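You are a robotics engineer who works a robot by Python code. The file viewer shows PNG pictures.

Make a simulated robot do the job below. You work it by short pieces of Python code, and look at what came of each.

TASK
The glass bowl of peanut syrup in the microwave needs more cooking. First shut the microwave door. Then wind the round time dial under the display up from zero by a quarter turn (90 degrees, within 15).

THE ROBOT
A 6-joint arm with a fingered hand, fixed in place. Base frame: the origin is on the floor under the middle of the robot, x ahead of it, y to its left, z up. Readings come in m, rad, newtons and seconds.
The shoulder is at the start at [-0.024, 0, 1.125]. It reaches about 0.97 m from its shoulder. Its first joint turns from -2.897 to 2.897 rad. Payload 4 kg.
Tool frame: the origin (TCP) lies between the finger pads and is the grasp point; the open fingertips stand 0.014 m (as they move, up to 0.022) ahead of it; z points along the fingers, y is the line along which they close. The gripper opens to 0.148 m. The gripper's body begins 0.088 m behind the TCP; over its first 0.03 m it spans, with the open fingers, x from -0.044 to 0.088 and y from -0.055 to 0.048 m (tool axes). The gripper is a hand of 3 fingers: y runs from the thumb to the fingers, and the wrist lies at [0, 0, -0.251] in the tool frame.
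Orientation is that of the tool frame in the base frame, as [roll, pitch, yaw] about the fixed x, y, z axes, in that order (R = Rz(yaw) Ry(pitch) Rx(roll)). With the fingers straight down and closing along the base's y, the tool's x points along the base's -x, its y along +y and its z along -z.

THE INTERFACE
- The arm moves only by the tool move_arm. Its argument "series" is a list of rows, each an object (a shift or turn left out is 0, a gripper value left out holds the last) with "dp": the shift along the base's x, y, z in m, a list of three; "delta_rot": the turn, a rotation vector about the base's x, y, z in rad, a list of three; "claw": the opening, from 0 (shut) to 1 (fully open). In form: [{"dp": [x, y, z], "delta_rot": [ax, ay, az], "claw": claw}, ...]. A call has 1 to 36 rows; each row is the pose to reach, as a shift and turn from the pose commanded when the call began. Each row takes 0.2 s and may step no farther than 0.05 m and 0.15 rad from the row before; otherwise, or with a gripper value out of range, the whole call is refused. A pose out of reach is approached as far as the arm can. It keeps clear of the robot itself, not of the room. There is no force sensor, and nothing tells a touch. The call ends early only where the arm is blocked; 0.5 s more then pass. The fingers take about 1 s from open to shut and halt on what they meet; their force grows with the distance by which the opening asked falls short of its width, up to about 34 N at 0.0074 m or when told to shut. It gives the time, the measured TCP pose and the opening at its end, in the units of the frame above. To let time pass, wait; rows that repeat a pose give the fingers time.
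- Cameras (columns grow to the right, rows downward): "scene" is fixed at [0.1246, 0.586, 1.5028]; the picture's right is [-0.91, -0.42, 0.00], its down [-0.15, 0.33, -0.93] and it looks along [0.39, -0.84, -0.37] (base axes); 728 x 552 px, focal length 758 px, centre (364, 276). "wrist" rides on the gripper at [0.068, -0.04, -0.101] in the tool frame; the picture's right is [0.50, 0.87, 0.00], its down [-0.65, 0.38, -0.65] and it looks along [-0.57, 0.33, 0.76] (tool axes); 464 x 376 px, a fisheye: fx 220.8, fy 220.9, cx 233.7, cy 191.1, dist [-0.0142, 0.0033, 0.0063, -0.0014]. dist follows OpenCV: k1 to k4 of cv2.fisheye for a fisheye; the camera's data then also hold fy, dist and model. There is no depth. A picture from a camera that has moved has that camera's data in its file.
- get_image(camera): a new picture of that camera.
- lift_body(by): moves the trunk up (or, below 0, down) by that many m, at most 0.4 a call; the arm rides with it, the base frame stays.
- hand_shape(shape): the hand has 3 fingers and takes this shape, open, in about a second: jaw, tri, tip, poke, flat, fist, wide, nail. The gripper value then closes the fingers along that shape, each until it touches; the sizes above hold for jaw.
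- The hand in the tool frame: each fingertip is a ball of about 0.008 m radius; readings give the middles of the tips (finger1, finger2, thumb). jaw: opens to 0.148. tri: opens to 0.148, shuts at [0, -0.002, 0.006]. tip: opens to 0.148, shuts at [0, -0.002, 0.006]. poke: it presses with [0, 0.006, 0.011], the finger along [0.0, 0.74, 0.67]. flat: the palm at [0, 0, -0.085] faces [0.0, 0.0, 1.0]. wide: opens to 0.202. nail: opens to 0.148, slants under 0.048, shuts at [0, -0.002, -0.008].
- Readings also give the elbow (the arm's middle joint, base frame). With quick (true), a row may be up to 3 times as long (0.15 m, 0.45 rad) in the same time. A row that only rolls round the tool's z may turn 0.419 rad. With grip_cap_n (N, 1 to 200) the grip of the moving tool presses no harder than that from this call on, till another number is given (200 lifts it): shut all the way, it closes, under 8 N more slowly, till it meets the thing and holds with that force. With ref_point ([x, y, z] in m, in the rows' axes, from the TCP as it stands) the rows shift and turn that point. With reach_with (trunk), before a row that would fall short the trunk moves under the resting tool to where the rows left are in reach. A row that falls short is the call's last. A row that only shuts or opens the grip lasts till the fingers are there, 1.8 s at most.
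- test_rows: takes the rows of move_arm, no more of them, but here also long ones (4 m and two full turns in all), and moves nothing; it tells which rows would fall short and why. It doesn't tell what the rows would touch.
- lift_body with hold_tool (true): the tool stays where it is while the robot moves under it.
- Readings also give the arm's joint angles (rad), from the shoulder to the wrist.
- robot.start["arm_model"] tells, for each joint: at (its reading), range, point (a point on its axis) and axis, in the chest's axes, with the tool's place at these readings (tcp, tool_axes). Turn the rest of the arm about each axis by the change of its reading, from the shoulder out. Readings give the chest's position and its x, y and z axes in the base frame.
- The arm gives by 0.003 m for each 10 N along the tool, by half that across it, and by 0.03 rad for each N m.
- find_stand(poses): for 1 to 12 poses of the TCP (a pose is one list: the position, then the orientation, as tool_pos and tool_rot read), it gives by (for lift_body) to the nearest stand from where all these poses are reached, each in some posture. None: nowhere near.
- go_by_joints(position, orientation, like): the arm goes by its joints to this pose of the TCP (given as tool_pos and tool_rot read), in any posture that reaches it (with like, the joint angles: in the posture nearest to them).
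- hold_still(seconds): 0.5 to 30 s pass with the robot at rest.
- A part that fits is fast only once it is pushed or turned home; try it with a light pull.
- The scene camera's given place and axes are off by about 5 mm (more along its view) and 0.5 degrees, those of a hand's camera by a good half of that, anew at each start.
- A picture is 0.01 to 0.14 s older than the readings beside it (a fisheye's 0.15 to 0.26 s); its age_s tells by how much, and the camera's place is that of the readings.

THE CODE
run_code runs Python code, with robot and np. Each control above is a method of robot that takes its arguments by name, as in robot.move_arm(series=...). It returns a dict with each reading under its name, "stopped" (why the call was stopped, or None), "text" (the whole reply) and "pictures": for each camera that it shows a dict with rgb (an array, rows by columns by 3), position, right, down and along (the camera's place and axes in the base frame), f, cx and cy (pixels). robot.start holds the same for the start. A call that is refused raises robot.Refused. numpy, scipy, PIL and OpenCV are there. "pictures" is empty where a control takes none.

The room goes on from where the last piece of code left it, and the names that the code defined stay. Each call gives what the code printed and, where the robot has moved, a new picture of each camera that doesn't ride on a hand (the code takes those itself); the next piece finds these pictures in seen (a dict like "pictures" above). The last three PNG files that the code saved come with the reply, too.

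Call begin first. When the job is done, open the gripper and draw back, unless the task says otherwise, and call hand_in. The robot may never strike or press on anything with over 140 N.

Request:
begin()

```text
The code runs in /workdir/runs/start0.
time_s: 0.0
tool_pos: [0.2229, -0.3642, 1.2413]
tool_rot: [-3.141, 0.0, -3.139]
gripper_width: 0.1476
shape: jaw
fingertips: [[0.0709, 0.0415, 0.0067], [-0.0705, 0.0409, 0.0063], [0.0001, -0.0812, 0.0053]]
joint angles: [1.075, 0.077, 0.0, 1.531, 0.117, 1.471, -2.655]
elbow: [0.0568, -0.0577, 1.488]
trunk travel left (down, up): [-0.275, 0.042]
chest position: [-0.053, -0.0007, 1.1287]
chest axes: [[0.9912, 0.0004, -0.1322], [-0.0004, 1.0, 0.0], [0.1322, 0.0001, 0.9912]]
at 0 s; pictures: scene
```

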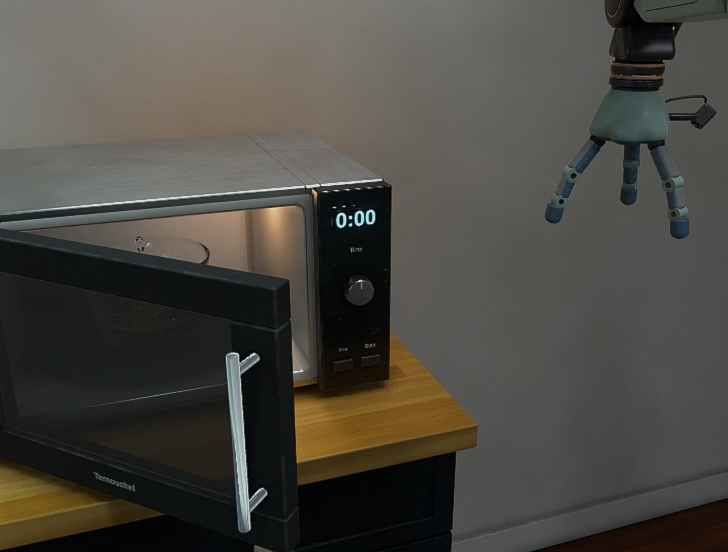

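```python
from PIL import Image
import json
s=robot.start
for k,v in s.items():
    if k not in('pictures','text'): print(k,v)
p=s['pictures']['scene']
print({k:v for k,v in p.items() if k!='rgb'})
Image.fromarray(p['rgb']).resize((1456,1104),Image.LANCZOS).save('scene0.png')
w=robot.get_image(camera='wrist')
print(w['text'])
pw=w['pictures']['wrist']
print({k:v for k,v in pw.items() if k!='rgb'})
Image.fromarray(pw['rgb']).resize((928,752),Image.LANCZOS).save('w0.png')
```

```text
stopped None
time_s 0.0
tool_pos [0.2229, -0.3642, 1.2413]
tool_rot [-3.141, 0.0, -3.139]
gripper_width 0.1476
shape jaw
fingertips [[0.0709, 0.0415, 0.0067], [-0.0705, 0.0409, 0.0063], [0.0001, -0.0812, 0.0053]]
joint angles [1.075, 0.077, 0.0, 1.531, 0.117, 1.471, -2.655]
elbow [0.0568, -0.0577, 1.488]
trunk travel left (down, up) [-0.275, 0.042]
chest position [-0.053, -0.0007, 1.1287]
chest axes [[0.9912, 0.0004, -0.1322], [-0.0004, 1.0, 0.0], [0.1322, 0.0001, 0.9912]]
arm_model {'at': [1.07477, 0.0761, 0.0, 1.53118, 0.11746, 1.47131, -2.65412], 'range': [[-2.86234, 2.86234], [-1.46608, 2.05949], [0.0, 0.0], [0.03491, 2.56563], [-2.86234, 2.86234], [-2.00713, 2.00713], [-3.00197, 3.00197]], 'point': [[0.03, 0.0, -0.1675], [0.03, 0.0, 0.0], [0.0341, -0.0075, 0.112], [0.0616, -0.0584, 0.3704], [0.1148, -0.1568, 0.4044], [0.2266, -0.3634, 0.3958], [0.2359, -0.3634, 0.3264]], 'axis': [[0.0, 0.0, -1.0], [0.8795, 0.4759, 0.0], [0.0, 0.0, 0.0], [0.8795, 0.4759, 0.0], [0.4755, -0.8789, -0.0365], [0.8755, 0.4688, 0.1171], [0.1327, -0.0001, -0.9912]], 'slides': [False, False, False, False, False, False, False], 'tcp': [0.2599, -0.3634, 0.1473], 'tool_axes': [[-0.9912, -0.0005, -0.1327], [-0.0005, 1.0, -0.0002], [0.1327, -0.0001, -0.9912]]}
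{'position': array([0.1246, 0.586 , 1.5028]), 'right': array([-0.906 , -0.4232,  0.    ]), 'down': array([-0.1546,  0.331 , -0.9309]), 'along': array([ 0.394 , -0.8434, -0.3654]), 'f': 758.3, 'cx': 364.0, 'cy': 276.0, 'age_s': 0.024}
taken
{'position': array([ 0.1544, -0.4036,  1.3418]), 'right': array([-5.011e-01,  8.654e-01,  7.000e-04]), 'down': array([0.6549, 0.3786, 0.6541]), 'along': array([ 0.5658,  0.3282, -0.7564]), 'f': 220.8, 'cx': 233.7, 'cy': 191.1, 'fy': 220.9, 'dist': array([-0.0142,  0.0033,  0.0063, -0.0014]), 'model': 'fisheye', 'age_s': 0.214}
at 0 s; pictures: scene0.png, w0.png
```

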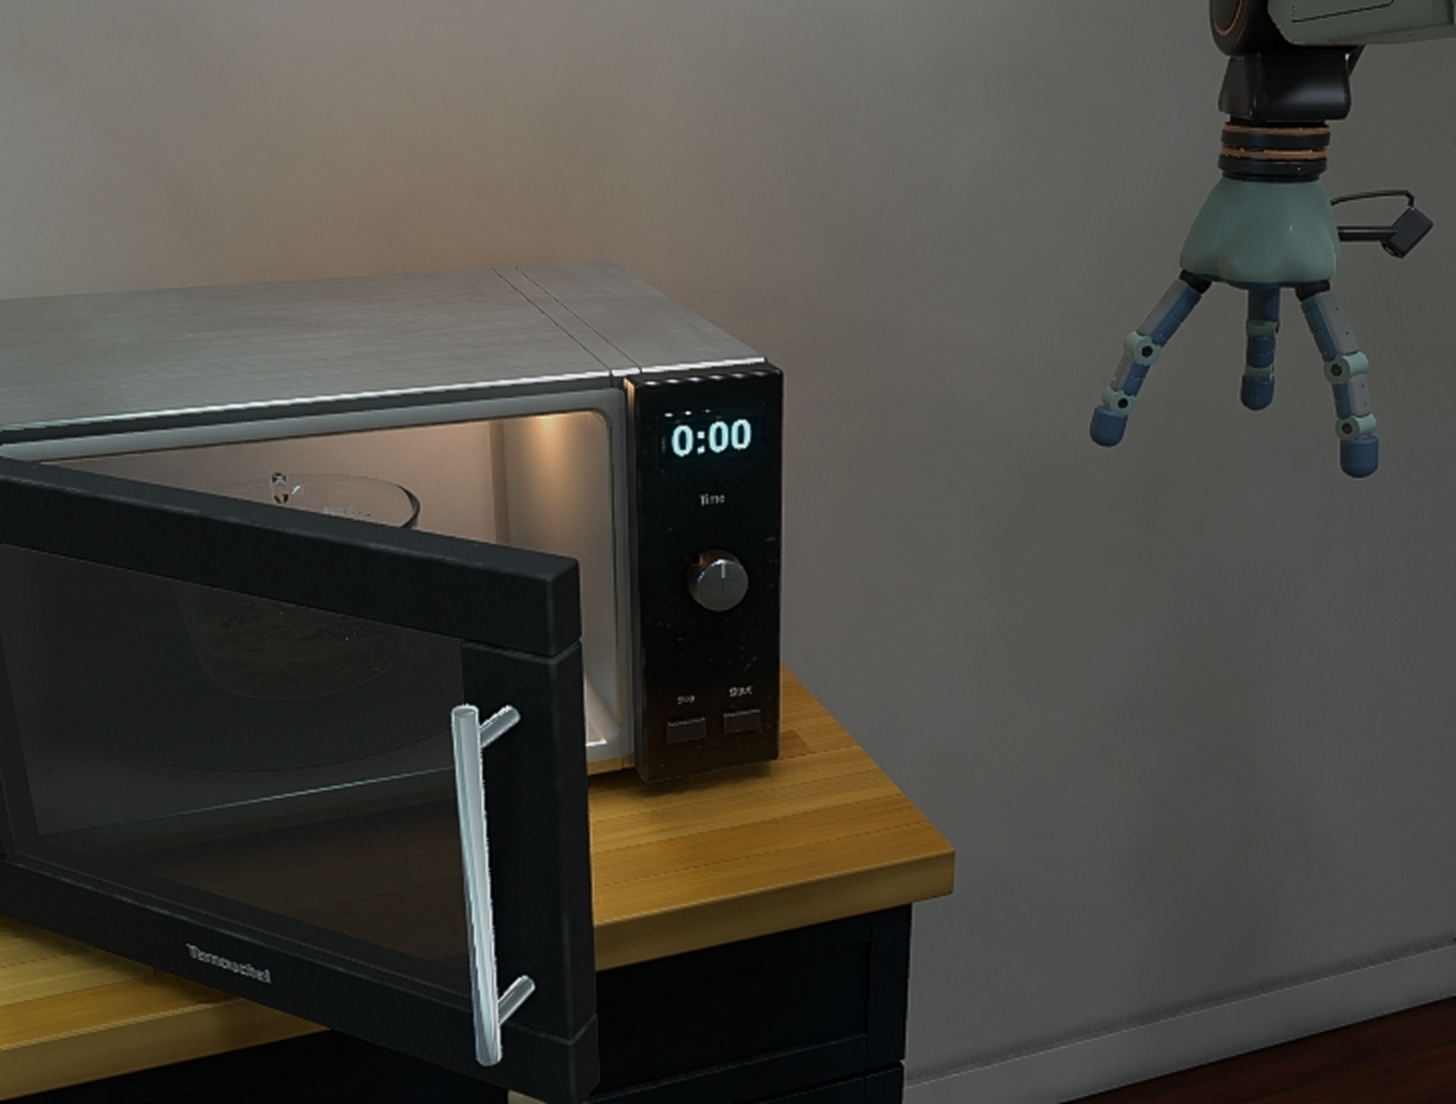

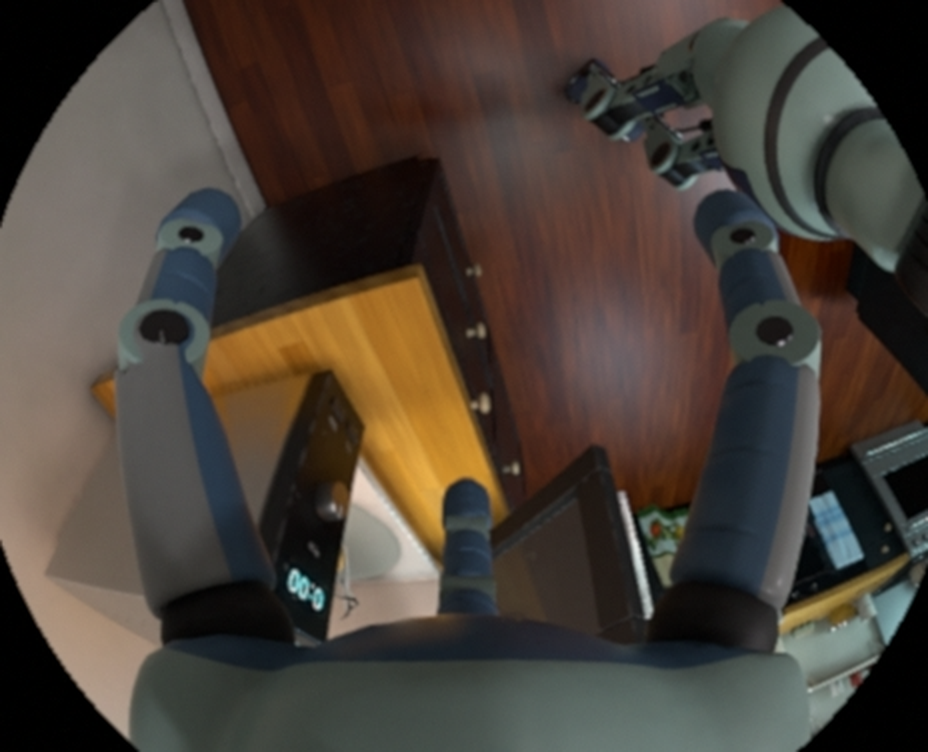

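```python
import cv2
from scipy.spatial.transform import Rotation as Rot
np.set_printoptions(precision=4,suppress=True)
def ray(p,u,v):
    if p.get('model')=='fisheye':
        K=np.array([[p['f'],0,p['cx']],[0,p['fy'],p['cy']],[0,0,1]])
        xd=(u-p['cx'])/p['f']; yd=(v-p['cy'])/p['fy']; td=np.hypot(xd,yd); k=p['dist']
        t=td
        for i in range(30):
            t=td/(1+k[0]*t**2+k[1]*t**4+k[2]*t**6+k[3]*t**8)
        d=np.array([np.sin(t)*xd/max(td,1e-9),np.sin(t)*yd/max(td,1e-9),np.cos(t)])
    else:
        d=np.array([(u-p['cx'])/p['f'],(v-p['cy'])/p['f'],1])
    D=d[0]*np.array(p['right'])+d[1]*np.array(p['down'])+d[2]*np.array(p['along'])
    return np.array(p['position']),D/np.linalg.norm(D)
def proj(p,X):
    d=np.array(X)-p['position']
    c=np.array([d@p['right'],d@p['down'],d@p['along']])
    if p.get('model')=='fisheye':
        r=np.hypot(c[0],c[1]); t=np.arctan2(r,c[2]); k=p['dist']
        td=t*(1+k[0]*t**2+k[1]*t**4+k[2]*t**6+k[3]*t**8)
        return np.array([p['cx']+p['f']*td*c[0]/r,p['cy']+p['fy']*td*c[1]/r])
    return np.array([p['cx']+p['f']*c[0]/c[2],p['cy']+p['f']*c[1]/c[2]])
def tri(rays):
    A=np.zeros((3,3));b=np.zeros(3)
    for o,d in rays:
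        M=np.eye(3)-np.outer(d,d);A+=M;b+=M@o
    X=np.linalg.solve(A,b)
    return X,[float(np.linalg.norm(np.cross(X-o,d))) for o,d in rays]
def onz(r,z):
    o,d=r; return o+d*(z-o[2])/d[2]
S0=p;W0=pw
def r2(p,u,v): return ray(p,(u+.5)/2-.5,(v+.5)/2-.5)
for n,a,b in [('dial',(720,586),(338,502)),('disp',(711,438),(305,588)),('ctr corner',(955,851),(420,264)),('panel BR',(778,760),(331,371)),('panel BL',(648,783),(364,424)),('door bot',(590,1095),(603,447)),('handle bot',(489,1062),(622,492))]:
    print(n,tri([r2(S0,*a),r2(W0,*b)]))
T=np.array(s['tool_pos']);R=Rot.from_euler('xyz',s['tool_rot']).as_matrix()
for f in s['fingertips']:
    X=T+R@np.array(f); print(X,proj(S0,X)*2,proj(W0,X)*2)
```

```text
dial (array([ 0.5604, -0.3282,  1.083 ]), [0.0038766419120028033, 0.00387664191200266])
disp (array([ 0.5724, -0.3421,  1.1876]), [0.0020263750170967797, 0.0020263750170969826])
ctr corner (array([ 0.3712, -0.343 ,  0.8945]), [0.005999379641465098, 0.005999379641465135])
panel BR (array([ 0.5364, -0.3814,  0.9185]), [0.003929768930176194, 0.003929768930175958])
panel BL (array([ 0.6113, -0.308 ,  0.9162]), [0.0017167643917435124, 0.0017167643917436288])
door bot (array([0.4748, 0.0167, 0.924 ]), [0.0007935222899039041, 0.0007935222899042842])
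handle bot (array([0.5017, 0.0686, 0.9753]), [0.0002402410268276314, 0.00024024102682764788])
[ 0.1519 -0.3229  1.2346] [1351.5968  456.0626] [717.579  236.9497]
[ 0.2933 -0.3231  1.235 ] [1105.7382  425.4677] [467.3352 501.6624]
[ 0.223  -0.4454  1.236 ] [1251.551  388.769] [215.9884 239.5208]
at 0 s; pictures: none, as the robot has not moved
```

```python
for n,a,z in [('ctr c',(955,851),0.9),('ctr f',(598,927),0.9),('ctr f2',(0,1052),0.9),('ctr side',(783,665),0.9)]:
    print(n,onz(r2(S0,*a),z))
for z in (1.22,1.235,1.25):
  print(z)
  for n,a in [('top panel R',(782,370)),('top panel L',(638,378)),('body R',(765,358)),('body front L',(0,432)),('body back R',(612,262)),('door top out',(556,572)),('door top in',(579,560)),('door top in L',(0,455)),('door top out L',(0,478))]:
    print('  ',n,onz(r2(S0,*a),z))
```

```text
ctr c [ 0.3754 -0.3386  0.9   ]
ctr f [ 0.5639 -0.1484  0.9   ]
ctr f2 [0.8227 0.1096 0.9   ]
ctr side [ 0.6102 -0.5712  0.9   ]
1.22
   top panel R [ 0.5494 -0.4164  1.22  ]
   top panel L [ 0.6347 -0.3515  1.22  ]
   body R [ 0.5752 -0.444   1.22  ]
   body front L [ 0.9411 -0.0607  1.22  ]
   body back R [ 0.8701 -0.7356  1.22  ]
   door top out [ 0.4956 -0.0068  1.22  ]
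   door top in [ 0.4934 -0.0255  1.22  ]
   door top in L [ 0.9012 -0.0261  1.22  ]
   door top out L [0.8649 0.0053 1.22  ]
1.235
   top panel R [ 0.5269 -0.3633  1.235 ]
   top panel L [ 0.6076 -0.3018  1.235 ]
   body R [ 0.5513 -0.3894  1.235 ]
   body front L [ 0.8978 -0.0264  1.235 ]
   body back R [ 0.8306 -0.6655  1.235 ]
   door top out [0.4759 0.0247 1.235 ]
   door top in [0.4739 0.0069 1.235 ]
   door top in L [0.8601 0.0063 1.235 ]
   door top out L [0.8256 0.0361 1.235 ]
1.25
   top panel R [ 0.5044 -0.3101  1.25  ]
   top panel L [ 0.5805 -0.252   1.25  ]
   body R [ 0.5274 -0.3347  1.25  ]
   body front L [0.8545 0.0079 1.25  ]
   body back R [ 0.791  -0.5954  1.25  ]
   door top out [0.4562 0.0561 1.25  ]
   door top in [0.4543 0.0394 1.25  ]
   door top in L [0.8189 0.0388 1.25  ]
   door top out L [0.7863 0.0669 1.25  ]
at 0 s; pictures: none, as the robot has not moved
```

```python
from scipy.optimize import least_squares
am=s['arm_model']
at=np.array(am['at']);pts=np.array(am['point']);axs=np.array(am['axis']);rng=np.array(am['range'])
def fk(q,rd=s,full=False):
    Rm=np.eye(3);t=np.zeros(3);P=[]
    for i in range(7):
        P.append(Rm@pts[i]+t)
        if np.linalg.norm(axs[i])<.5: continue
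        Ri=Rot.from_rotvec(axs[i]/np.linalg.norm(axs[i])*(q[i]-at[i])).as_matrix()
        t=t+Rm@(pts[i]-Ri@pts[i]);Rm=Rm@Ri
    C=np.array(rd['chest axes']).T;c=np.array(rd['chest position'])
    X=c+C@(Rm@np.array(am['tcp'])+t);RR=C@Rm@np.array(am['tool_axes']).T
    if full: return X,RR,[c+C@x for x in P]
    return X,RR
print(fk(at))
idx=[0,1,3,4,5,6]
def ik(X,Rt,q0,rd=s):
    def f(x):
        q=np.zeros(7);q[idx]=x
        a,b=fk(q,rd)
        return np.r_[a-X,0.3*Rot.from_matrix(b@Rt.T).as_rotvec()]
    r=least_squares(f,np.array(q0)[idx])
    q=np.zeros(7);q[idx]=r.x
    return q,np.linalg.norm(r.fun)
def ori(az,el,roll):
    # z along azimuth/elevation (deg); roll 0: tool x up ; roll about tool z
    az,el,roll=np.radians([az,el,roll])
    z=np.array([np.cos(el)*np.cos(az),np.cos(el)*np.sin(az),np.sin(el)])
    x=np.array([-np.sin(el)*np.cos(az),-np.sin(el)*np.sin(az),np.cos(el)])
    M=np.c_[x,np.cross(z,x),z]
    return M@Rot.from_rotvec([0,0,roll]).as_matrix()
def path(X0,R0,X1,R1,n):
    rv=Rot.from_matrix(R1@R0.T).as_rotvec()
    return [(X0+(X1-X0)*k/n,Rot.from_rotvec(rv*k/n).as_matrix()@R0) for k in range(1,n+1)]
def sim(ways,q,X0,R0,rd=s):
    for X1,R1 in ways:
        X1=np.array(X1)
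        for k,(X,Rr) in enumerate(path(X0,R0,X1,R1,12)):
            q,e=ik(X,Rr,q,rd)
            if k%4==3: print(X,q,round(e,4),'elbow',fk(q,rd,True)[2][3],'wrist',fk(q,rd,True)[2][5])
        X0,R0=X1,R1;print()
    return q
sim([([0.38,-0.2,1.2],ori(-45,-30,30)),([0.56,-0.33,1.08],ori(-45,0,-45)),([0.56,-0.33,1.08],ori(-45,0,45))],at,T,R)
```

```text
(array([ 0.2242, -0.364 ,  1.2403]), array([[-1.    , -0.0009,  0.0005],
       [-0.0009,  1.    , -0.0001],
       [-0.0005, -0.0001, -1.    ]]))
[ 0.2753 -0.3095  1.2275] [ 0.7326 -0.1757  0.      1.8741 -0.1893  1.0492 -2.7715] 0.0 elbow [0.0057 0.0181 1.4994] wrist [ 0.2611 -0.2144  1.4591]
[ 0.3276 -0.2547  1.2138] [ 0.3939 -0.3266  0.      2.1832 -0.7138  0.7    -2.6503] 0.0 elbow [-0.0518  0.0316  1.4986] wrist [ 0.2535 -0.0997  1.3964]
[ 0.38 -0.2   1.2 ] [ 0.2043 -0.3591  0.      2.4287 -1.5936  0.4818 -2.2487] 0.0 elbow [-0.0683  0.0188  1.4978] wrist [ 0.2265 -0.0465  1.3254]

[ 0.44   -0.2433  1.16  ] [ 0.2119 -0.0356  0.      2.376  -2.1314  0.7305 -2.0872] 0.0 elbow [ 0.0503 -0.0058  1.4937] wrist [ 0.2883 -0.0636  1.2469]
[ 0.5    -0.2867  1.12  ] [ 0.2688  0.2846  0.      2.257  -2.432   1.0046 -2.2127] 0.0 elbow [ 0.1582 -0.0382  1.4523] wrist [ 0.3398 -0.0984  1.1619]
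[ 0.56 -0.33  1.08] [ 0.3565  0.5747  0.      2.0627 -2.6777  1.2083 -2.4808] 0.0 elbow [ 0.2343 -0.0827  1.3865] wrist [ 0.3827 -0.1527  1.08  ]

[ 0.56 -0.33  1.08] [ 0.3565  0.5747  0.      2.0627 -2.6777  1.2083 -1.9572] 0.0 elbow [ 0.2343 -0.0827  1.3865] wrist [ 0.3827 -0.1527  1.08  ]
[ 0.56 -0.33  1.08] [ 0.3565  0.5746  0.      2.0627 -2.6778  1.2082 -1.4336] 0.0 elbow [ 0.2343 -0.0827  1.3865] wrist [ 0.3827 -0.1527  1.08  ]
[ 0.56 -0.33  1.08] [ 0.3566  0.5746  0.      2.0627 -2.6778  1.2082 -0.91  ] 0.0 elbow [ 0.2342 -0.0828  1.3866] wrist [ 0.3827 -0.1527  1.08  ]
at 0 s; pictures: none, as the robot has not moved
```

```python
last=s
cmd={'X':T.copy(),'R':R.copy()}
def pose(r): return np.array(r['tool_pos']),Rot.from_euler('xyz',r['tool_rot']).as_matrix()
def rows_for(poses,claw=None):
    out=[]
    for X,Rr in poses:
        d={'dp':[float(v) for v in X-cmd['X']],'delta_rot':[float(v) for v in Rot.from_matrix(Rr@cmd['R'].T).as_rotvec()]}
        if claw is not None: d['claw']=float(claw)
        out.append(d)
    return out
def run(poses,claw=None,**kw):
    global last
    for i in range(0,len(poses),36):
        ch=poses[i:i+36]
        last=robot.move_arm(series=rows_for(ch,claw),**kw)
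        X,Rr=pose(last)
        if last['stopped']:
            print('STOPPED',last['text']); cmd['X'],cmd['R']=X,Rr; return last
        cmd['X'],cmd['R']=np.array(ch[-1][0]),ch[-1][1]
    print('t',last['time_s'],'pos',X,'err mm',(X-cmd['X'])*1000,'rot err deg',np.degrees(Rot.from_matrix(Rr@cmd['R'].T).as_rotvec()),'w',last['gripper_width'],'q',last['joint angles'])
    return last
def lin(X1,R1=None,step=0.025,astep=0.09):
    X1=np.array(X1,float);R1=cmd['R'] if R1 is None else R1
    n=int(max(1,np.ceil(np.linalg.norm(X1-cmd['X'])/step),np.ceil(Rot.from_matrix(R1@cmd['R'].T).magnitude()/astep)))
    return path(cmd['X'],cmd['R'],X1,R1,n)
def go(X1,R1=None,step=0.025,astep=0.09,claw=None,**kw): return run(lin(X1,R1,step,astep),claw,**kw)
def test(X1,R1=None):
    print(robot.test_rows(series=rows_for(lin(X1,R1,0.045,0.14)))['text'])
def snap(name,cam='wrist',k=2):
    if cam=='wrist': robot.hold_still(seconds=0.5)
    p=robot.get_image(camera=cam)['pictures'][cam]
    im=Image.fromarray(p['rgb']);im.resize((im.width*k,im.height*k),Image.LANCZOS).save(name+'.png')
    return p
def crop(p,u,v,h,name,k=8,gam=1.0,hv=None):
    hv=hv or h
    u=int(round(u));v=int(round(v))
    im=Image.fromarray((255*(p['rgb']/255.)**gam).astype('uint8')).crop((u-h,v-hv,u+h,v+hv)).resize((2*h*k,2*hv*k),Image.BICUBIC);im.save(name+'.png')
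    print(name,'origin',u-h,v-hv,'k',k)
sim([([0.36,-0.24,1.2],ori(-45,-35,120))],at,T,R)
test([0.36,-0.24,1.2],ori(-45,-35,120))
```

```text
[ 0.2686 -0.3228  1.2275] [ 0.9326 -0.1601  0.      1.8579  0.1359  1.0457 -2.6138] 0.0 elbow [0.0133 0.0171 1.4988] wrist [ 0.2179 -0.2621  1.4654]
[ 0.3143 -0.2814  1.2138] [ 0.7137 -0.3287  0.      2.1473 -0.0075  0.5872 -2.4139] 0.0 elbow [-0.0384  0.0549  1.4966] wrist [ 0.2134 -0.1705  1.4147]
[ 0.36 -0.24  1.2 ] [ 0.4269 -0.3735  0.      2.3873 -1.2424  0.2765 -1.1281] 0.0 elbow [-0.0666  0.0412  1.4962] wrist [ 0.2148 -0.0948  1.3438]

would fall short: row 5, 6, 7, 8 (row 5: the arm would meet the robot's body; short by 0.022 m and 0.122 rad; another posture of the arm reaches the last pose; with reach_with the robot looks for a place from which the rows are in reach)
fingertips at the last pose, as now bent (base frame): [[0.306, -0.243, 1.138], [0.421, -0.185, 1.197], [0.363, -0.301, 1.254]]
at 0 s; pictures: scene
```

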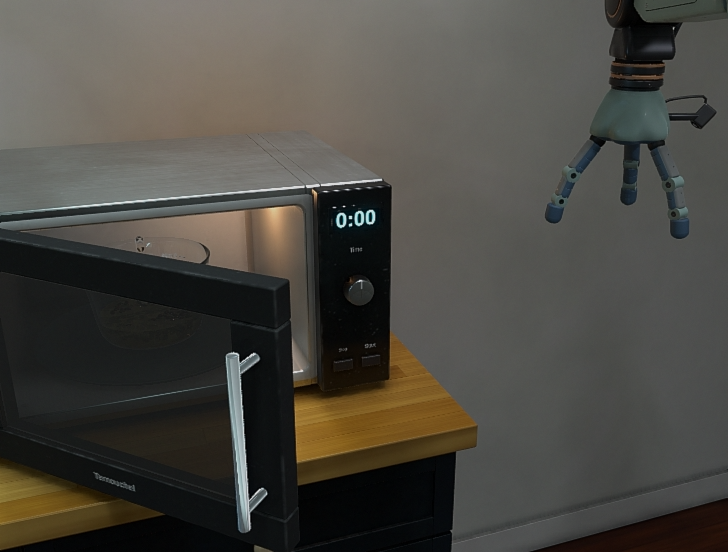

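```python
for X,o in [([0.41,-0.21,1.15],ori(-45,-60,180)),([0.42,-0.23,1.12],ori(-45,-50,180))]:
    sim([(X,o)],at,T,R); test(X,o)
```

```text
[ 0.2853 -0.3128  1.2109] [ 0.9144 -0.052   0.      1.7619  0.1841  1.1887 -2.2722] 0.0 elbow [ 0.0376 -0.0153  1.4958] wrist [ 0.2466 -0.2906  1.4576]
[ 0.3476 -0.2614  1.1804] [ 0.674  -0.1303  0.      1.9491  0.11    0.8665 -1.7658] 0.0 elbow [0.018  0.0062 1.4987] wrist [ 0.2784 -0.2087  1.4156]
[ 0.41 -0.21  1.15] [ 0.3721 -0.1106  0.      2.0542 -0.2832  0.6117 -0.9481] 0.0 elbow [0.0233 0.0006 1.4981] wrist [ 0.3213 -0.1214  1.3671]

every row is in reach
fingertips at the last pose, as now bent (base frame): [[0.398, -0.139, 1.109], [0.485, -0.226, 1.18], [0.354, -0.269, 1.144]]
[ 0.2886 -0.3195  1.2009] [ 0.9302 -0.0632  0.      1.8146  0.2216  1.0981 -2.3145] 0.0 elbow [ 0.0349 -0.0121  1.4963] wrist [ 0.2372 -0.2901  1.4445]
[ 0.3543 -0.2747  1.1604] [ 0.6878 -0.1403  0.      2.0571  0.1495  0.6536 -1.8204] 0.0 elbow [0.0152 0.0087 1.4989] wrist [ 0.2634 -0.2059  1.3837]
[ 0.42 -0.23  1.12] [ 0.3655 -0.0804  0.      2.1973 -0.7472  0.3413 -0.4914] 0.0 elbow [ 0.0338 -0.0035  1.4967] wrist [ 0.306  -0.1161  1.3121]

every row is in reach
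fingertips at the last pose, as now bent (base frame): [[0.413, -0.164, 1.07], [0.49, -0.242, 1.161], [0.365, -0.29, 1.115]]
at 0 s; pictures: scene
```

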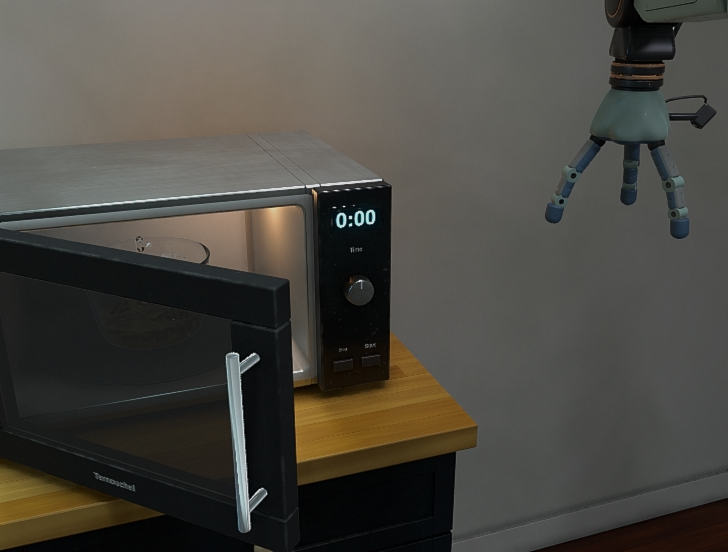

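```python
go([0.41,-0.21,1.15],ori(-45,-60,180))
W1=snap('w1');r1=last
print(last['text'])
```

```text
t 2.7 pos [ 0.4101 -0.208   1.1501] err mm [0.1 2.  0.1] rot err deg [0.0451 0.0035 0.1204] w 0.1476 q [0.367, -0.11, 0.0, 2.053, -0.286, 0.614, -0.944]
time_s: 2.7
tool_pos: [0.4101, -0.208, 1.1501]
tool_rot: [3.141, 0.523, 2.358]
gripper_width: 0.1476
shape: jaw
fingertips: [[0.0709, 0.0415, 0.0067], [-0.0705, 0.0409, 0.0063], [0.0001, -0.0812, 0.0053]]
joint angles: [0.367, -0.11, 0.0, 2.053, -0.286, 0.614, -0.944]
elbow: [0.0225, 0.0022, 1.4964]
joints allow a turn about the tool's z of: [3.84, -2.094]
trunk travel left (down, up): [-0.275, 0.042]
chest position: [-0.053, -0.0008, 1.1287]
chest axes: [[0.9912, 0.0, -0.1322], [0.0, 1.0, 0.0001], [0.1322, -0.0001, 0.9912]]
at 3 s; pictures: scene, w1.png
```

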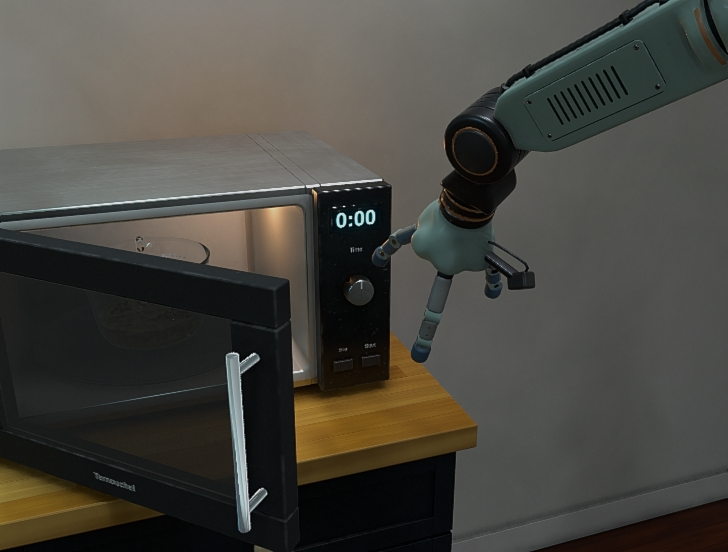

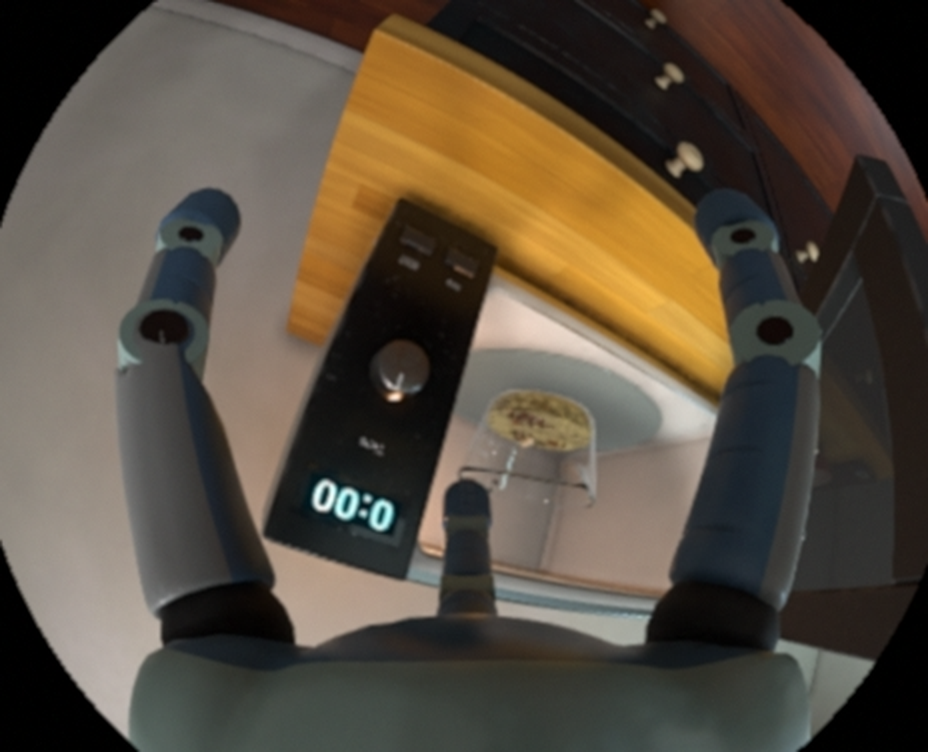

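```python
X,o=[0.41,-0.19,1.15],ori(0,-60,190)
test(X,o)
go(X,o)
W2=snap('w2')
X,o=[0.45,-0.15,1.36],ori(0,-65,200)
test(X,o)
```

```text
every row is in reach
fingertips at the last pose, as now bent (base frame): [[0.359, -0.136, 1.113], [0.48, -0.161, 1.183], [0.401, -0.27, 1.137]]
t 5.2 pos [ 0.4106 -0.1899  1.1513] err mm [0.6 0.1 1.3] rot err deg [ 0.0426  0.041  -0.1377] w 0.1476 q [0.604, -0.105, 0.0, 2.063, 0.565, 0.702, -2.346]
every row is in reach
fingertips at the last pose, as now bent (base frame): [[0.405, -0.086, 1.332], [0.526, -0.135, 1.389], [0.427, -0.226, 1.342]]
at 6 s; pictures: scene, w2.png
```

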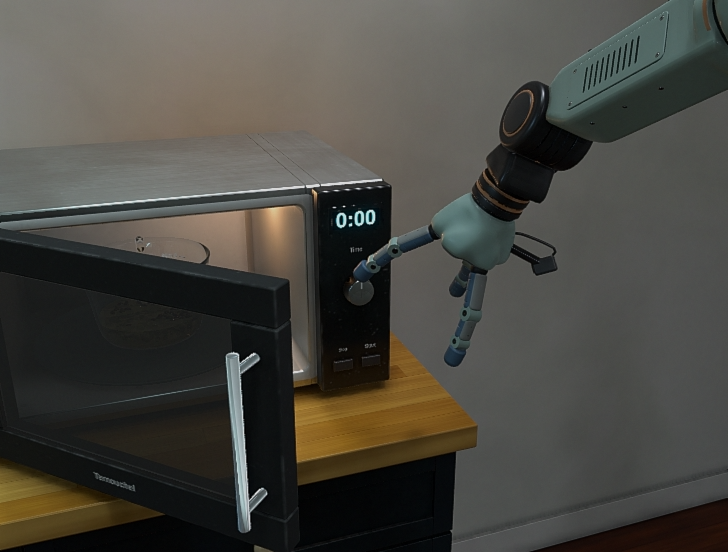

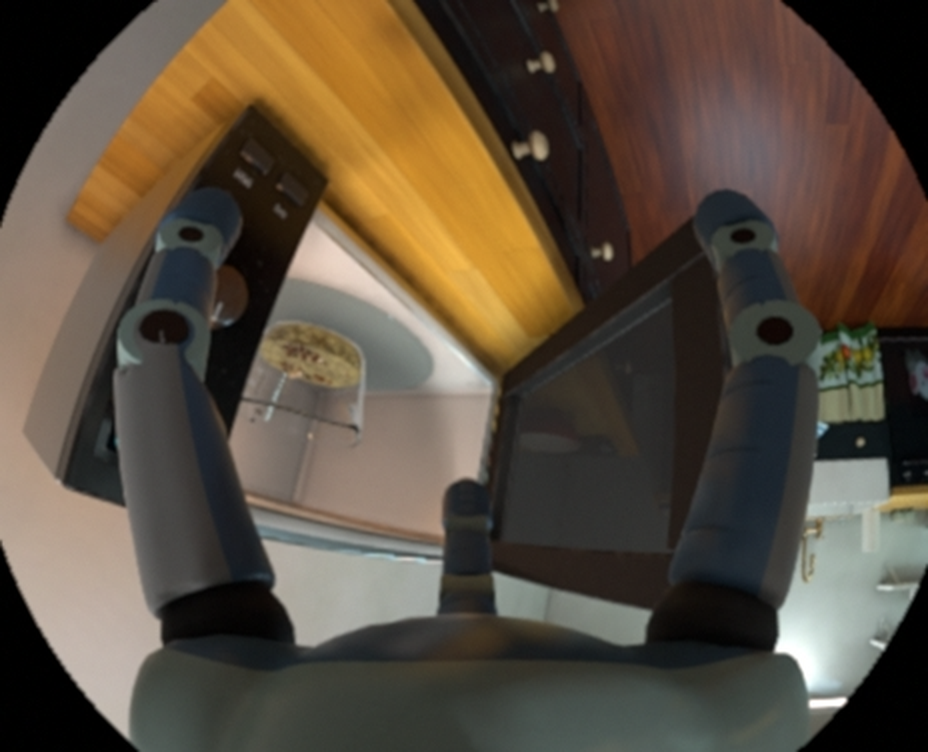

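```python
go([0.43,-0.17,1.36],ori(0,-70,200))
W3=snap('w3')
X,o=[0.58,-0.08,1.36],ori(0,-75,200)
test(X,o);go(X,o)
W4=snap('w4')
X,o=[0.55,0.18,1.36],ori(-25,-70,200)
test(X,o);go(X,o)
W5=snap('w5')
```

```text
t 7.9 pos [ 0.4291 -0.1685  1.3591] err mm [-0.9  1.5 -0.9] rot err deg [ 0.012   0.0692 -0.1226] w 0.1476 q [0.506, -0.03, 0.0, 1.302, 0.227, 1.443, -1.705]
every row is in reach
fingertips at the last pose, as now bent (base frame): [[0.531, -0.016, 1.34], [0.66, -0.065, 1.375], [0.554, -0.156, 1.347]]
t 10.2 pos [ 0.5777 -0.0799  1.3584] err mm [-2.3  0.1 -1.6] rot err deg [ 0.0242  0.0321 -0.068 ] w 0.1476 q [0.166, 0.555, 0.0, 0.347, 0.068, 1.848, -1.356]
every row is in reach
fingertips at the last pose, as now bent (base frame): [[0.534, 0.258, 1.336], [0.627, 0.161, 1.382], [0.495, 0.121, 1.344]]
t 13.3 pos [0.549  0.1824 1.3593] err mm [-1.   2.4 -0.7] rot err deg [0.0437 0.1365 0.05  ] w 0.1476 q [-0.469, 0.506, 0.0, 0.482, -0.339, 1.799, -0.443]
at 14 s; pictures: scene, w3.png, w4.png, w5.png
```

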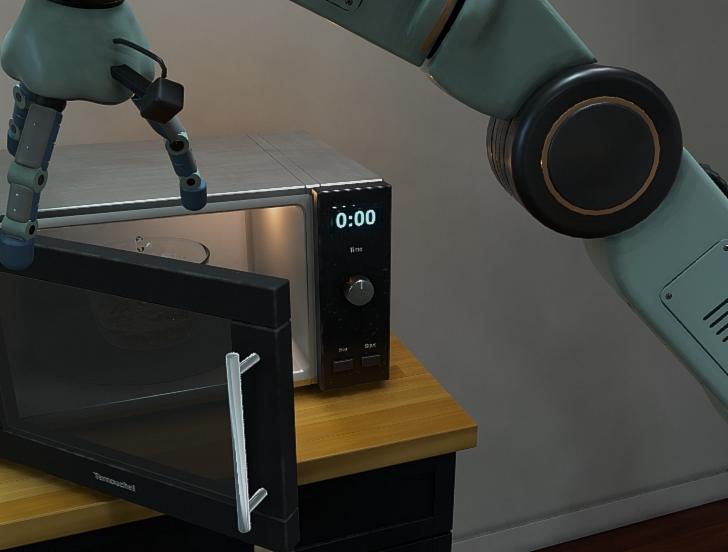

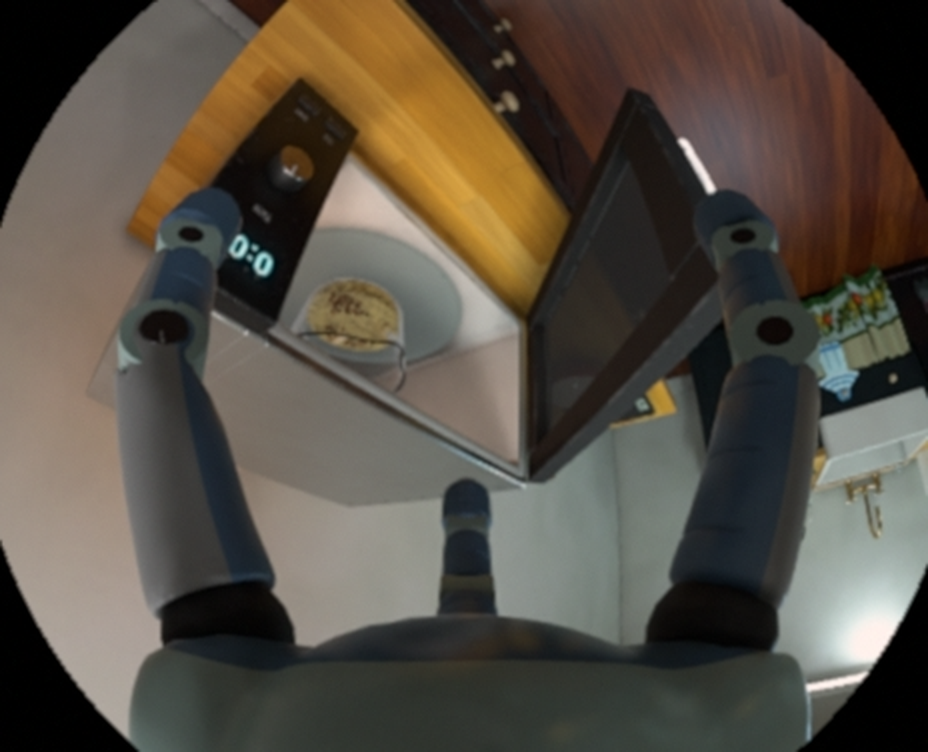

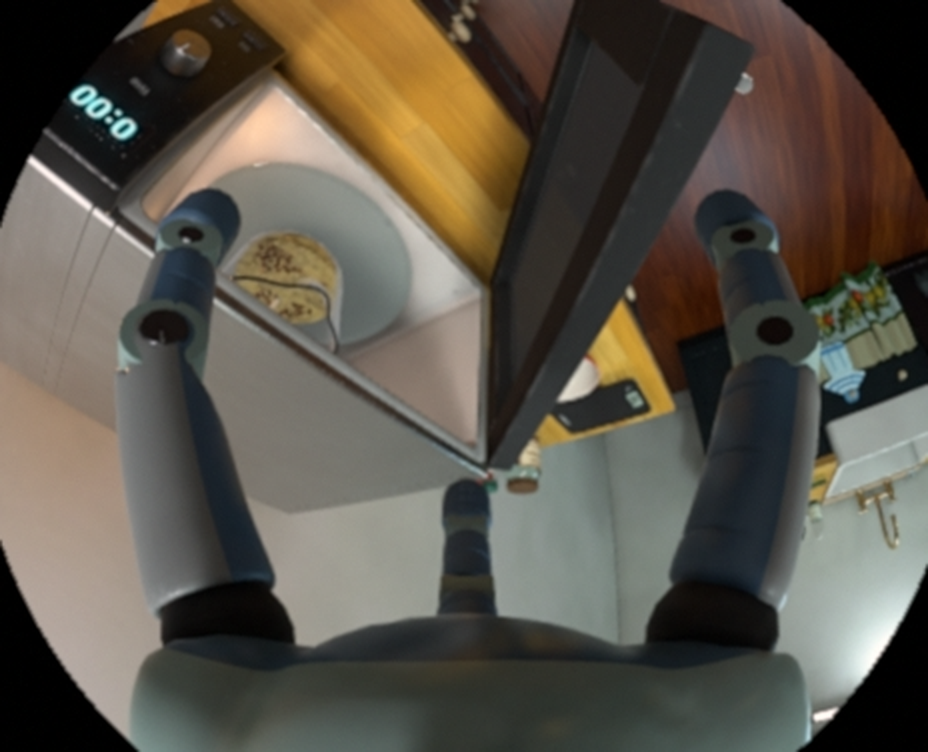

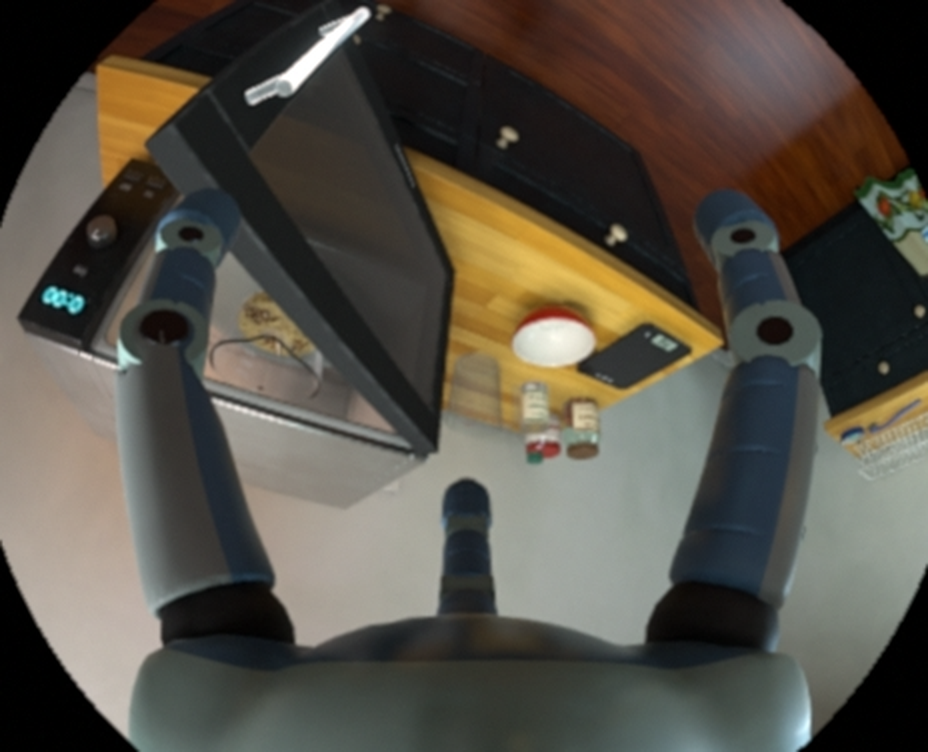

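```python
cams={'S':S0,'0':W0,'1':W1,'2':W2,'3':W3,'4':W4,'5':W5}
obs={
'disp':{'S':(711,438),'0':(305,588),'1':(353,506),'4':(103,112),'5':(64,299)},
'time':{'S':(712,499),'0':(314,550),'1':(372,446),'3':(262,213),'4':(140,85),'5':(80,271)},
'stop':{'S':(686,699),'1':(453,285),'2':(280,211),'3':(331,137),'4':(247,60)},
'start':{'S':(741,691),'1':(409,263),'2':(243,178),'3':(302,115),'4':(218,35),'5':(125,187)},
'pBR':{'S':(779,759),'0':(331,371),'1':(401,198),'2':(252,104),'3':(302,78),'5':(133,159)},
'pBL':{'S':(648,783),'0':(364,424),'1':(497,247),'2':(328,180),'3':(358,131),'4':(287,53)},
'pTR':{'S':(783,371),'1':(264,535),'2':(62,482),'5':(19,320)},
'ctr':{'S':(955,851),'0':(420,264),'1':(375,29),'5':(97,64)},
'dTO':{'S':(556,574),'4':(753,46),'5':(176,123)},
'dTI':{'S':(579,560),'4':(706,22),'5':(146,145)},
'hTO':{'3':(541,483),'4':(506,471),'5':(438,452)},
'hTI':{'3':(530,476),'4':(490,464),'5':(424,456)},
'hBO':{'5':(454,270)},
'bodyTL':{'3':(525,488),'4':(487,476),'5':(423,459)},
'bodyTLB':{'3':(350,505),'4':(290,513),'5':(345,507)},
'hand_top':{'S':(466,709),'4':(745,85),'5':(286,90)},
'hand_bot':{'S':(489,1061),'0':(622,493),'3':(683,141),'5':(365,12)},
}
def mod(p,x,wrist):
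    q=dict(p);M=np.c_[p['right'],p['down'],p['along']]
    q['position']=p['position']+M@x[:3]
    M=M@Rot.from_rotvec(x[3:6]).as_matrix()
    q['right'],q['down'],q['along']=M.T
    return q
def ba(obs,cams,tips=True):
    names=[n for n in obs if len(obs[n])>1]
    X0=[tri([r2(cams[c],*uv) for c,uv in obs[n].items()])[0] for n in names]
    def f(x):
        cs={c:mod(p,x[:6] if c[0]=='S' else x[6:12],0) for c,p in cams.items()}
        r=[]
        for i,n in enumerate(names):
            for c,uv in obs[n].items():
                r+=list((proj(cs[c],x[12+3*i:15+3*i])-((np.array(uv)+.5)/2-.5))/0.7)
        if tips:
            for f_,uv in zip(s['fingertips'],[(1359,459),(1106,430),(1257,394)]):
                r+=list((proj(cs['S'],T+R@np.array(f_))-((np.array(uv)+.5)/2-.5))/1.0)
        r+=list(x[:3]/0.005)+list(x[3:6]/0.009)+list(x[6:9]/0.003)+list(x[9:12]/0.005)
        return np.array(r)
    res=least_squares(f,np.r_[np.zeros(12),np.ravel(X0)],loss='soft_l1')
    x=res.x;k=0;P={}
    for i,n in enumerate(names):
        m=len(obs[n]);P[n]=x[12+3*i:15+3*i];print(n,P[n],np.round(res.fun[k:k+2*m]*0.7,1));k+=2*m
    print(x[:12],res.fun[k:])
    return x[:12],P
cal,P=ba(obs,cams)
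```

```text
disp [ 0.5728 -0.3388  1.1917] [ 1.  -0.3  0.4  0.2 -0.1 -0.7  0.6  0.6  0.   0.5]
time [ 0.5724 -0.3378  1.1466] [ 0.7 -0.4  0.4 -0.6  0.   0.2 -0.1 -0.4  0.3  1.2  0.5  0.1]
stop [ 0.5888 -0.3223  0.9897] [-0.   0.2  0.7  0.5  0.4 -0.4 -1.4  0.9 -1.  -6. ]
start [ 0.5579 -0.3538  0.9892] [-0.1 -0.   0.4  0.5  0.1 -0.3 -0.5 -0.1 -0.3 -5.7  0.8  0.5]
pBR [ 0.537  -0.3773  0.9244] [-0.7 -0.3  0.6 -0.6  0.3  0.3 -0.  -0.2 -0.9 -0.6 -0.1 -0.2]
pBL [ 0.6135 -0.3041  0.9218] [-0.3  0.1  0.   0.6  0.2  0.5  0.  -0.8 -0.1 -0.3 -0.8 -0.4]
pTR [ 0.5378 -0.3805  1.2345] [-0.3 -0.3 -0.4  0.3  0.3 -0.4 -0.4 -0.5]
ctr [ 0.3766 -0.3347  0.9065] [ 1.6  0.2 -0.4  6.4  0.1 -0.1  0.4  0.7]
dTO [0.4778 0.03   1.2357] [-0.8  0.7  0.2 -0.3 -3.   0.4]
dTI [0.4793 0.0042 1.2344] [ 0.3 -0.3 -0.2  1.  -0.  -1. ]
hTO [0.9497 0.0263 1.2332] [-0.  -0.2  0.  -0.5  0.   0.9]
hTI [0.9484 0.0068 1.2282] [-0.4  1.2  0.2  0.1 -0.  -2.9]
bodyTL [0.9558 0.004  1.2401] [ 0.5 -0.5 -0.3 -0.2  0.   0.9]
bodyTLB [ 1.2533 -0.2906  1.2363] [-0.2  0.1  0.3 -0.7 -0.   0.6]
hand_top [0.5041 0.0706 1.1793] [-0.3 -0.1 -0.3  0.2 -0.3 -1.2]
hand_bot [0.5041 0.0713 0.9789] [ 0.4  0.1 -0.3  0.1  0.4  0.2  0.2  0.7]
[-0.0023  0.0068 -0.0029  0.0103 -0.0015  0.0019  0.0005  0.0034  0.0015
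 -0.0007  0.0028 -0.    ] [-1.4655  0.3332  2.3217  0.1838 -0.67    0.1617 -0.4542  1.3547 -0.577
  1.1474 -0.1699  0.2094  0.1594  1.1204  0.4985 -0.1301  0.5626 -0.0064]
at 14 s; pictures: none, as the robot has not moved
```

```python
n=np.array([-1,1,0])/2**.5; tdir=np.array([1,1,0])/2**.5; up=np.array([0,0,1.])
H=np.array([0.945,0.012,0]); off=0.016
print('panel plane',n@P['disp'],'door closed face',n@H+off)
def door_pose(a,r=0.37,z=1.208,gap=0.0,roll=300,el=-22):
    # a = door opening angle deg (0 shut, 45 now)
    ph=np.radians(225-a); u=np.array([np.cos(ph),np.sin(ph),0]); nn=np.array([np.sin(ph),-np.cos(ph),0])
    Rr=ori(-45-a*0.6,el,roll)
    tipc=H+u*r+nn*(off+0.010+gap)+up*z
    return tipc-Rr[:,2]*0.006,Rr
q=np.array(last['joint angles'])
for roll in (300,210):
    ways=[door_pose(45,gap=0.08,roll=roll),door_pose(45,roll=roll),door_pose(22,roll=roll),door_pose(0,roll=roll)]
    sim(ways,q,cmd['X'],cmd['R'])
    print('----')
```

```text
panel plane -0.6445906653759784 door closed face -0.6437306268470487
[0.5578 0.1611 1.3101] [-0.5726  0.1968  0.      1.299  -0.7644  1.2195  0.6707] 0.0 elbow [0.1163 0.0593 1.469 ] wrist [0.4095 0.2445 1.4943]
[0.5655 0.1422 1.2602] [-0.6453  0.3381  0.      1.414  -1.1687  1.3736  1.7648] 0.0 elbow [0.1485 0.0957 1.4454] wrist [0.4198 0.3043 1.384 ]
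[0.5733 0.1233 1.2102] [-0.6072  0.6538  0.      1.1036 -1.1861  1.7352  2.4894] 0.0 elbow [0.2229 0.1466 1.3684] wrist [0.5015 0.3444 1.3042]

[0.5733 0.0966 1.2102] [-0.57    0.6051  0.      1.1877 -1.1909  1.6882  2.5088] 0.0 elbow [0.2184 0.1312 1.3813] wrist [0.5015 0.3177 1.3042]
[0.5733 0.07   1.2102] [-0.531   0.5617  0.      1.261  -1.1987  1.642   2.5228] 0.0 elbow [0.2139 0.1167 1.3923] wrist [0.5015 0.2911 1.3042]
[0.5733 0.0433 1.2102] [-0.4902  0.523   0.      1.3252 -1.2089  1.596   2.5324] 0.0 elbow [0.2094 0.103  1.4017] wrist [0.5015 0.2644 1.3042]

[ 0.5793 -0.0058  1.2102] [-0.4075  0.4274  0.      1.4828 -1.2677  1.434   2.537 ] 0.0 elbow [0.1924 0.0746 1.4238] wrist [0.49   0.2089 1.3042]
[ 0.5853 -0.0548  1.2102] [-0.3111  0.3485  0.      1.6075 -1.3391  1.2676  2.5348] 0.0 elbow [0.1759 0.0495 1.44  ] wrist [0.4791 0.1519 1.3042]
[ 0.5913 -0.1039  1.2102] [-0.2004  0.2864  0.      1.7021 -1.4218  1.0939  2.5314] 0.0 elbow [0.161  0.0277 1.4516] wrist [0.4689 0.0937 1.3042]

[ 0.6146 -0.145   1.2102] [-0.091   0.2877  0.      1.6969 -1.4909  0.9301  2.5029] 0.0 elbow [0.1636 0.0124 1.4511] wrist [0.4773 0.0426 1.3042]
[ 0.6378 -0.1862  1.2102] [ 0.0189  0.3053  0.      1.6679 -1.557   0.7642  2.4769] 0.0 elbow [ 0.1699 -0.0034  1.4476] wrist [ 0.4866 -0.0096  1.3042]
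[ 0.6611 -0.2273  1.2102] [ 0.1261  0.3401  0.      1.6129 -1.616   0.5983  2.4503] 0.0 elbow [ 0.1798 -0.0208  1.4409] wrist [ 0.4967 -0.0629  1.3042]

----
[0.5578 0.1611 1.3101] [-0.5668  0.3611  0.      0.9995 -0.6921  1.5143  0.0532] 0.0 elbow [0.1616 0.0895 1.4398] wrist [0.452  0.2668 1.5113]
[0.5655 0.1422 1.2602] [-0.6163  0.4476  0.      1.1544 -0.9971  1.5491  0.539 ] 0.0 elbow [0.1779 0.1129 1.4218] wrist [0.4619 0.3133 1.4113]
[0.5733 0.1233 1.2102] [-0.6072  0.6537  0.      1.1039 -1.186   1.7351  0.9187] 0.0 elbow [0.2228 0.1465 1.3684] wrist [0.5014 0.3444 1.3042]

[0.5733 0.0966 1.2102] [-0.5701  0.605   0.      1.1879 -1.1909  1.6882  0.9381] 0.0 elbow [0.2183 0.1312 1.3813] wrist [0.5014 0.3177 1.3042]
[0.5733 0.07   1.2102] [-0.5311  0.5616  0.      1.2612 -1.1987  1.6419  0.9521] 0.0 elbow [0.2138 0.1167 1.3923] wrist [0.5014 0.2911 1.3042]
[0.5733 0.0433 1.2102] [-0.4902  0.5229  0.      1.3255 -1.2089  1.596   0.9618] 0.0 elbow [0.2094 0.1029 1.4018] wrist [0.5014 0.2644 1.3042]

[ 0.5793 -0.0058  1.2102] [-0.4075  0.4273  0.      1.483  -1.2677  1.4339  0.9663] 0.0 elbow [0.1924 0.0746 1.4238] wrist [0.49   0.2088 1.3042]
[ 0.5853 -0.0548  1.2102] [-0.3111  0.3484  0.      1.6076 -1.3391  1.2676  0.9641] 0.0 elbow [0.1759 0.0495 1.4401] wrist [0.479  0.1519 1.3042]
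[ 0.5913 -0.1039  1.2102] [-0.2003  0.2863  0.      1.7023 -1.4219  1.0939  0.9608] 0.0 elbow [0.1609 0.0277 1.4516] wrist [0.4688 0.0937 1.3042]

[ 0.6146 -0.145   1.2102] [-0.091   0.2876  0.      1.6971 -1.491   0.93    0.9322] 0.0 elbow [0.1636 0.0124 1.4511] wrist [0.4773 0.0426 1.3042]
[ 0.6378 -0.1862  1.2102] [ 0.0189  0.3052  0.      1.6681 -1.5571  0.7641  0.9063] 0.0 elbow [ 0.1699 -0.0034  1.4477] wrist [ 0.4865 -0.0097  1.3042]
[ 0.6611 -0.2273  1.2102] [ 0.1262  0.3401  0.      1.6131 -1.6161  0.5983  0.8797] 0.0 elbow [ 0.1798 -0.0208  1.4409] wrist [ 0.4967 -0.0629  1.3042]

----
at 14 s; pictures: none, as the robot has not moved
```

```python
run([(cmd['X'],cmd['R'])],claw=0.0)
X,o=door_pose(45,gap=0.07)
test(X,o)
go(X,o)
print(last['fingertips'])
W6=snap('w6')
```

```text
t 19.3 pos [0.5493 0.1823 1.3591] err mm [-0.7  2.3 -0.9] rot err deg [0.0059 0.1757 0.1463] w 0.0509 q [-0.469, 0.504, 0.0, 0.483, -0.335, 1.798, -0.445]
every row is in reach
fingertips at the last pose, as now bent (base frame): [[0.58, 0.108, 1.212], [0.568, 0.107, 1.206], [0.597, 0.136, 1.161]]
t 25.6 pos [0.5744 0.1151 1.2098] err mm [ 1.1191  1.8092 -0.4476] rot err deg [ 0.2872  0.0307 -0.2592] w 0.0002 q [-0.593, 0.639, 0.0, 1.129, -1.183, 1.717, 2.496]
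[[0.0051, 0.003, 0.0061], [-0.0046, 0.0026, 0.0055], [0.0003, -0.0057, 0.0054]]
at 26 s; pictures: scene, w6.png
```

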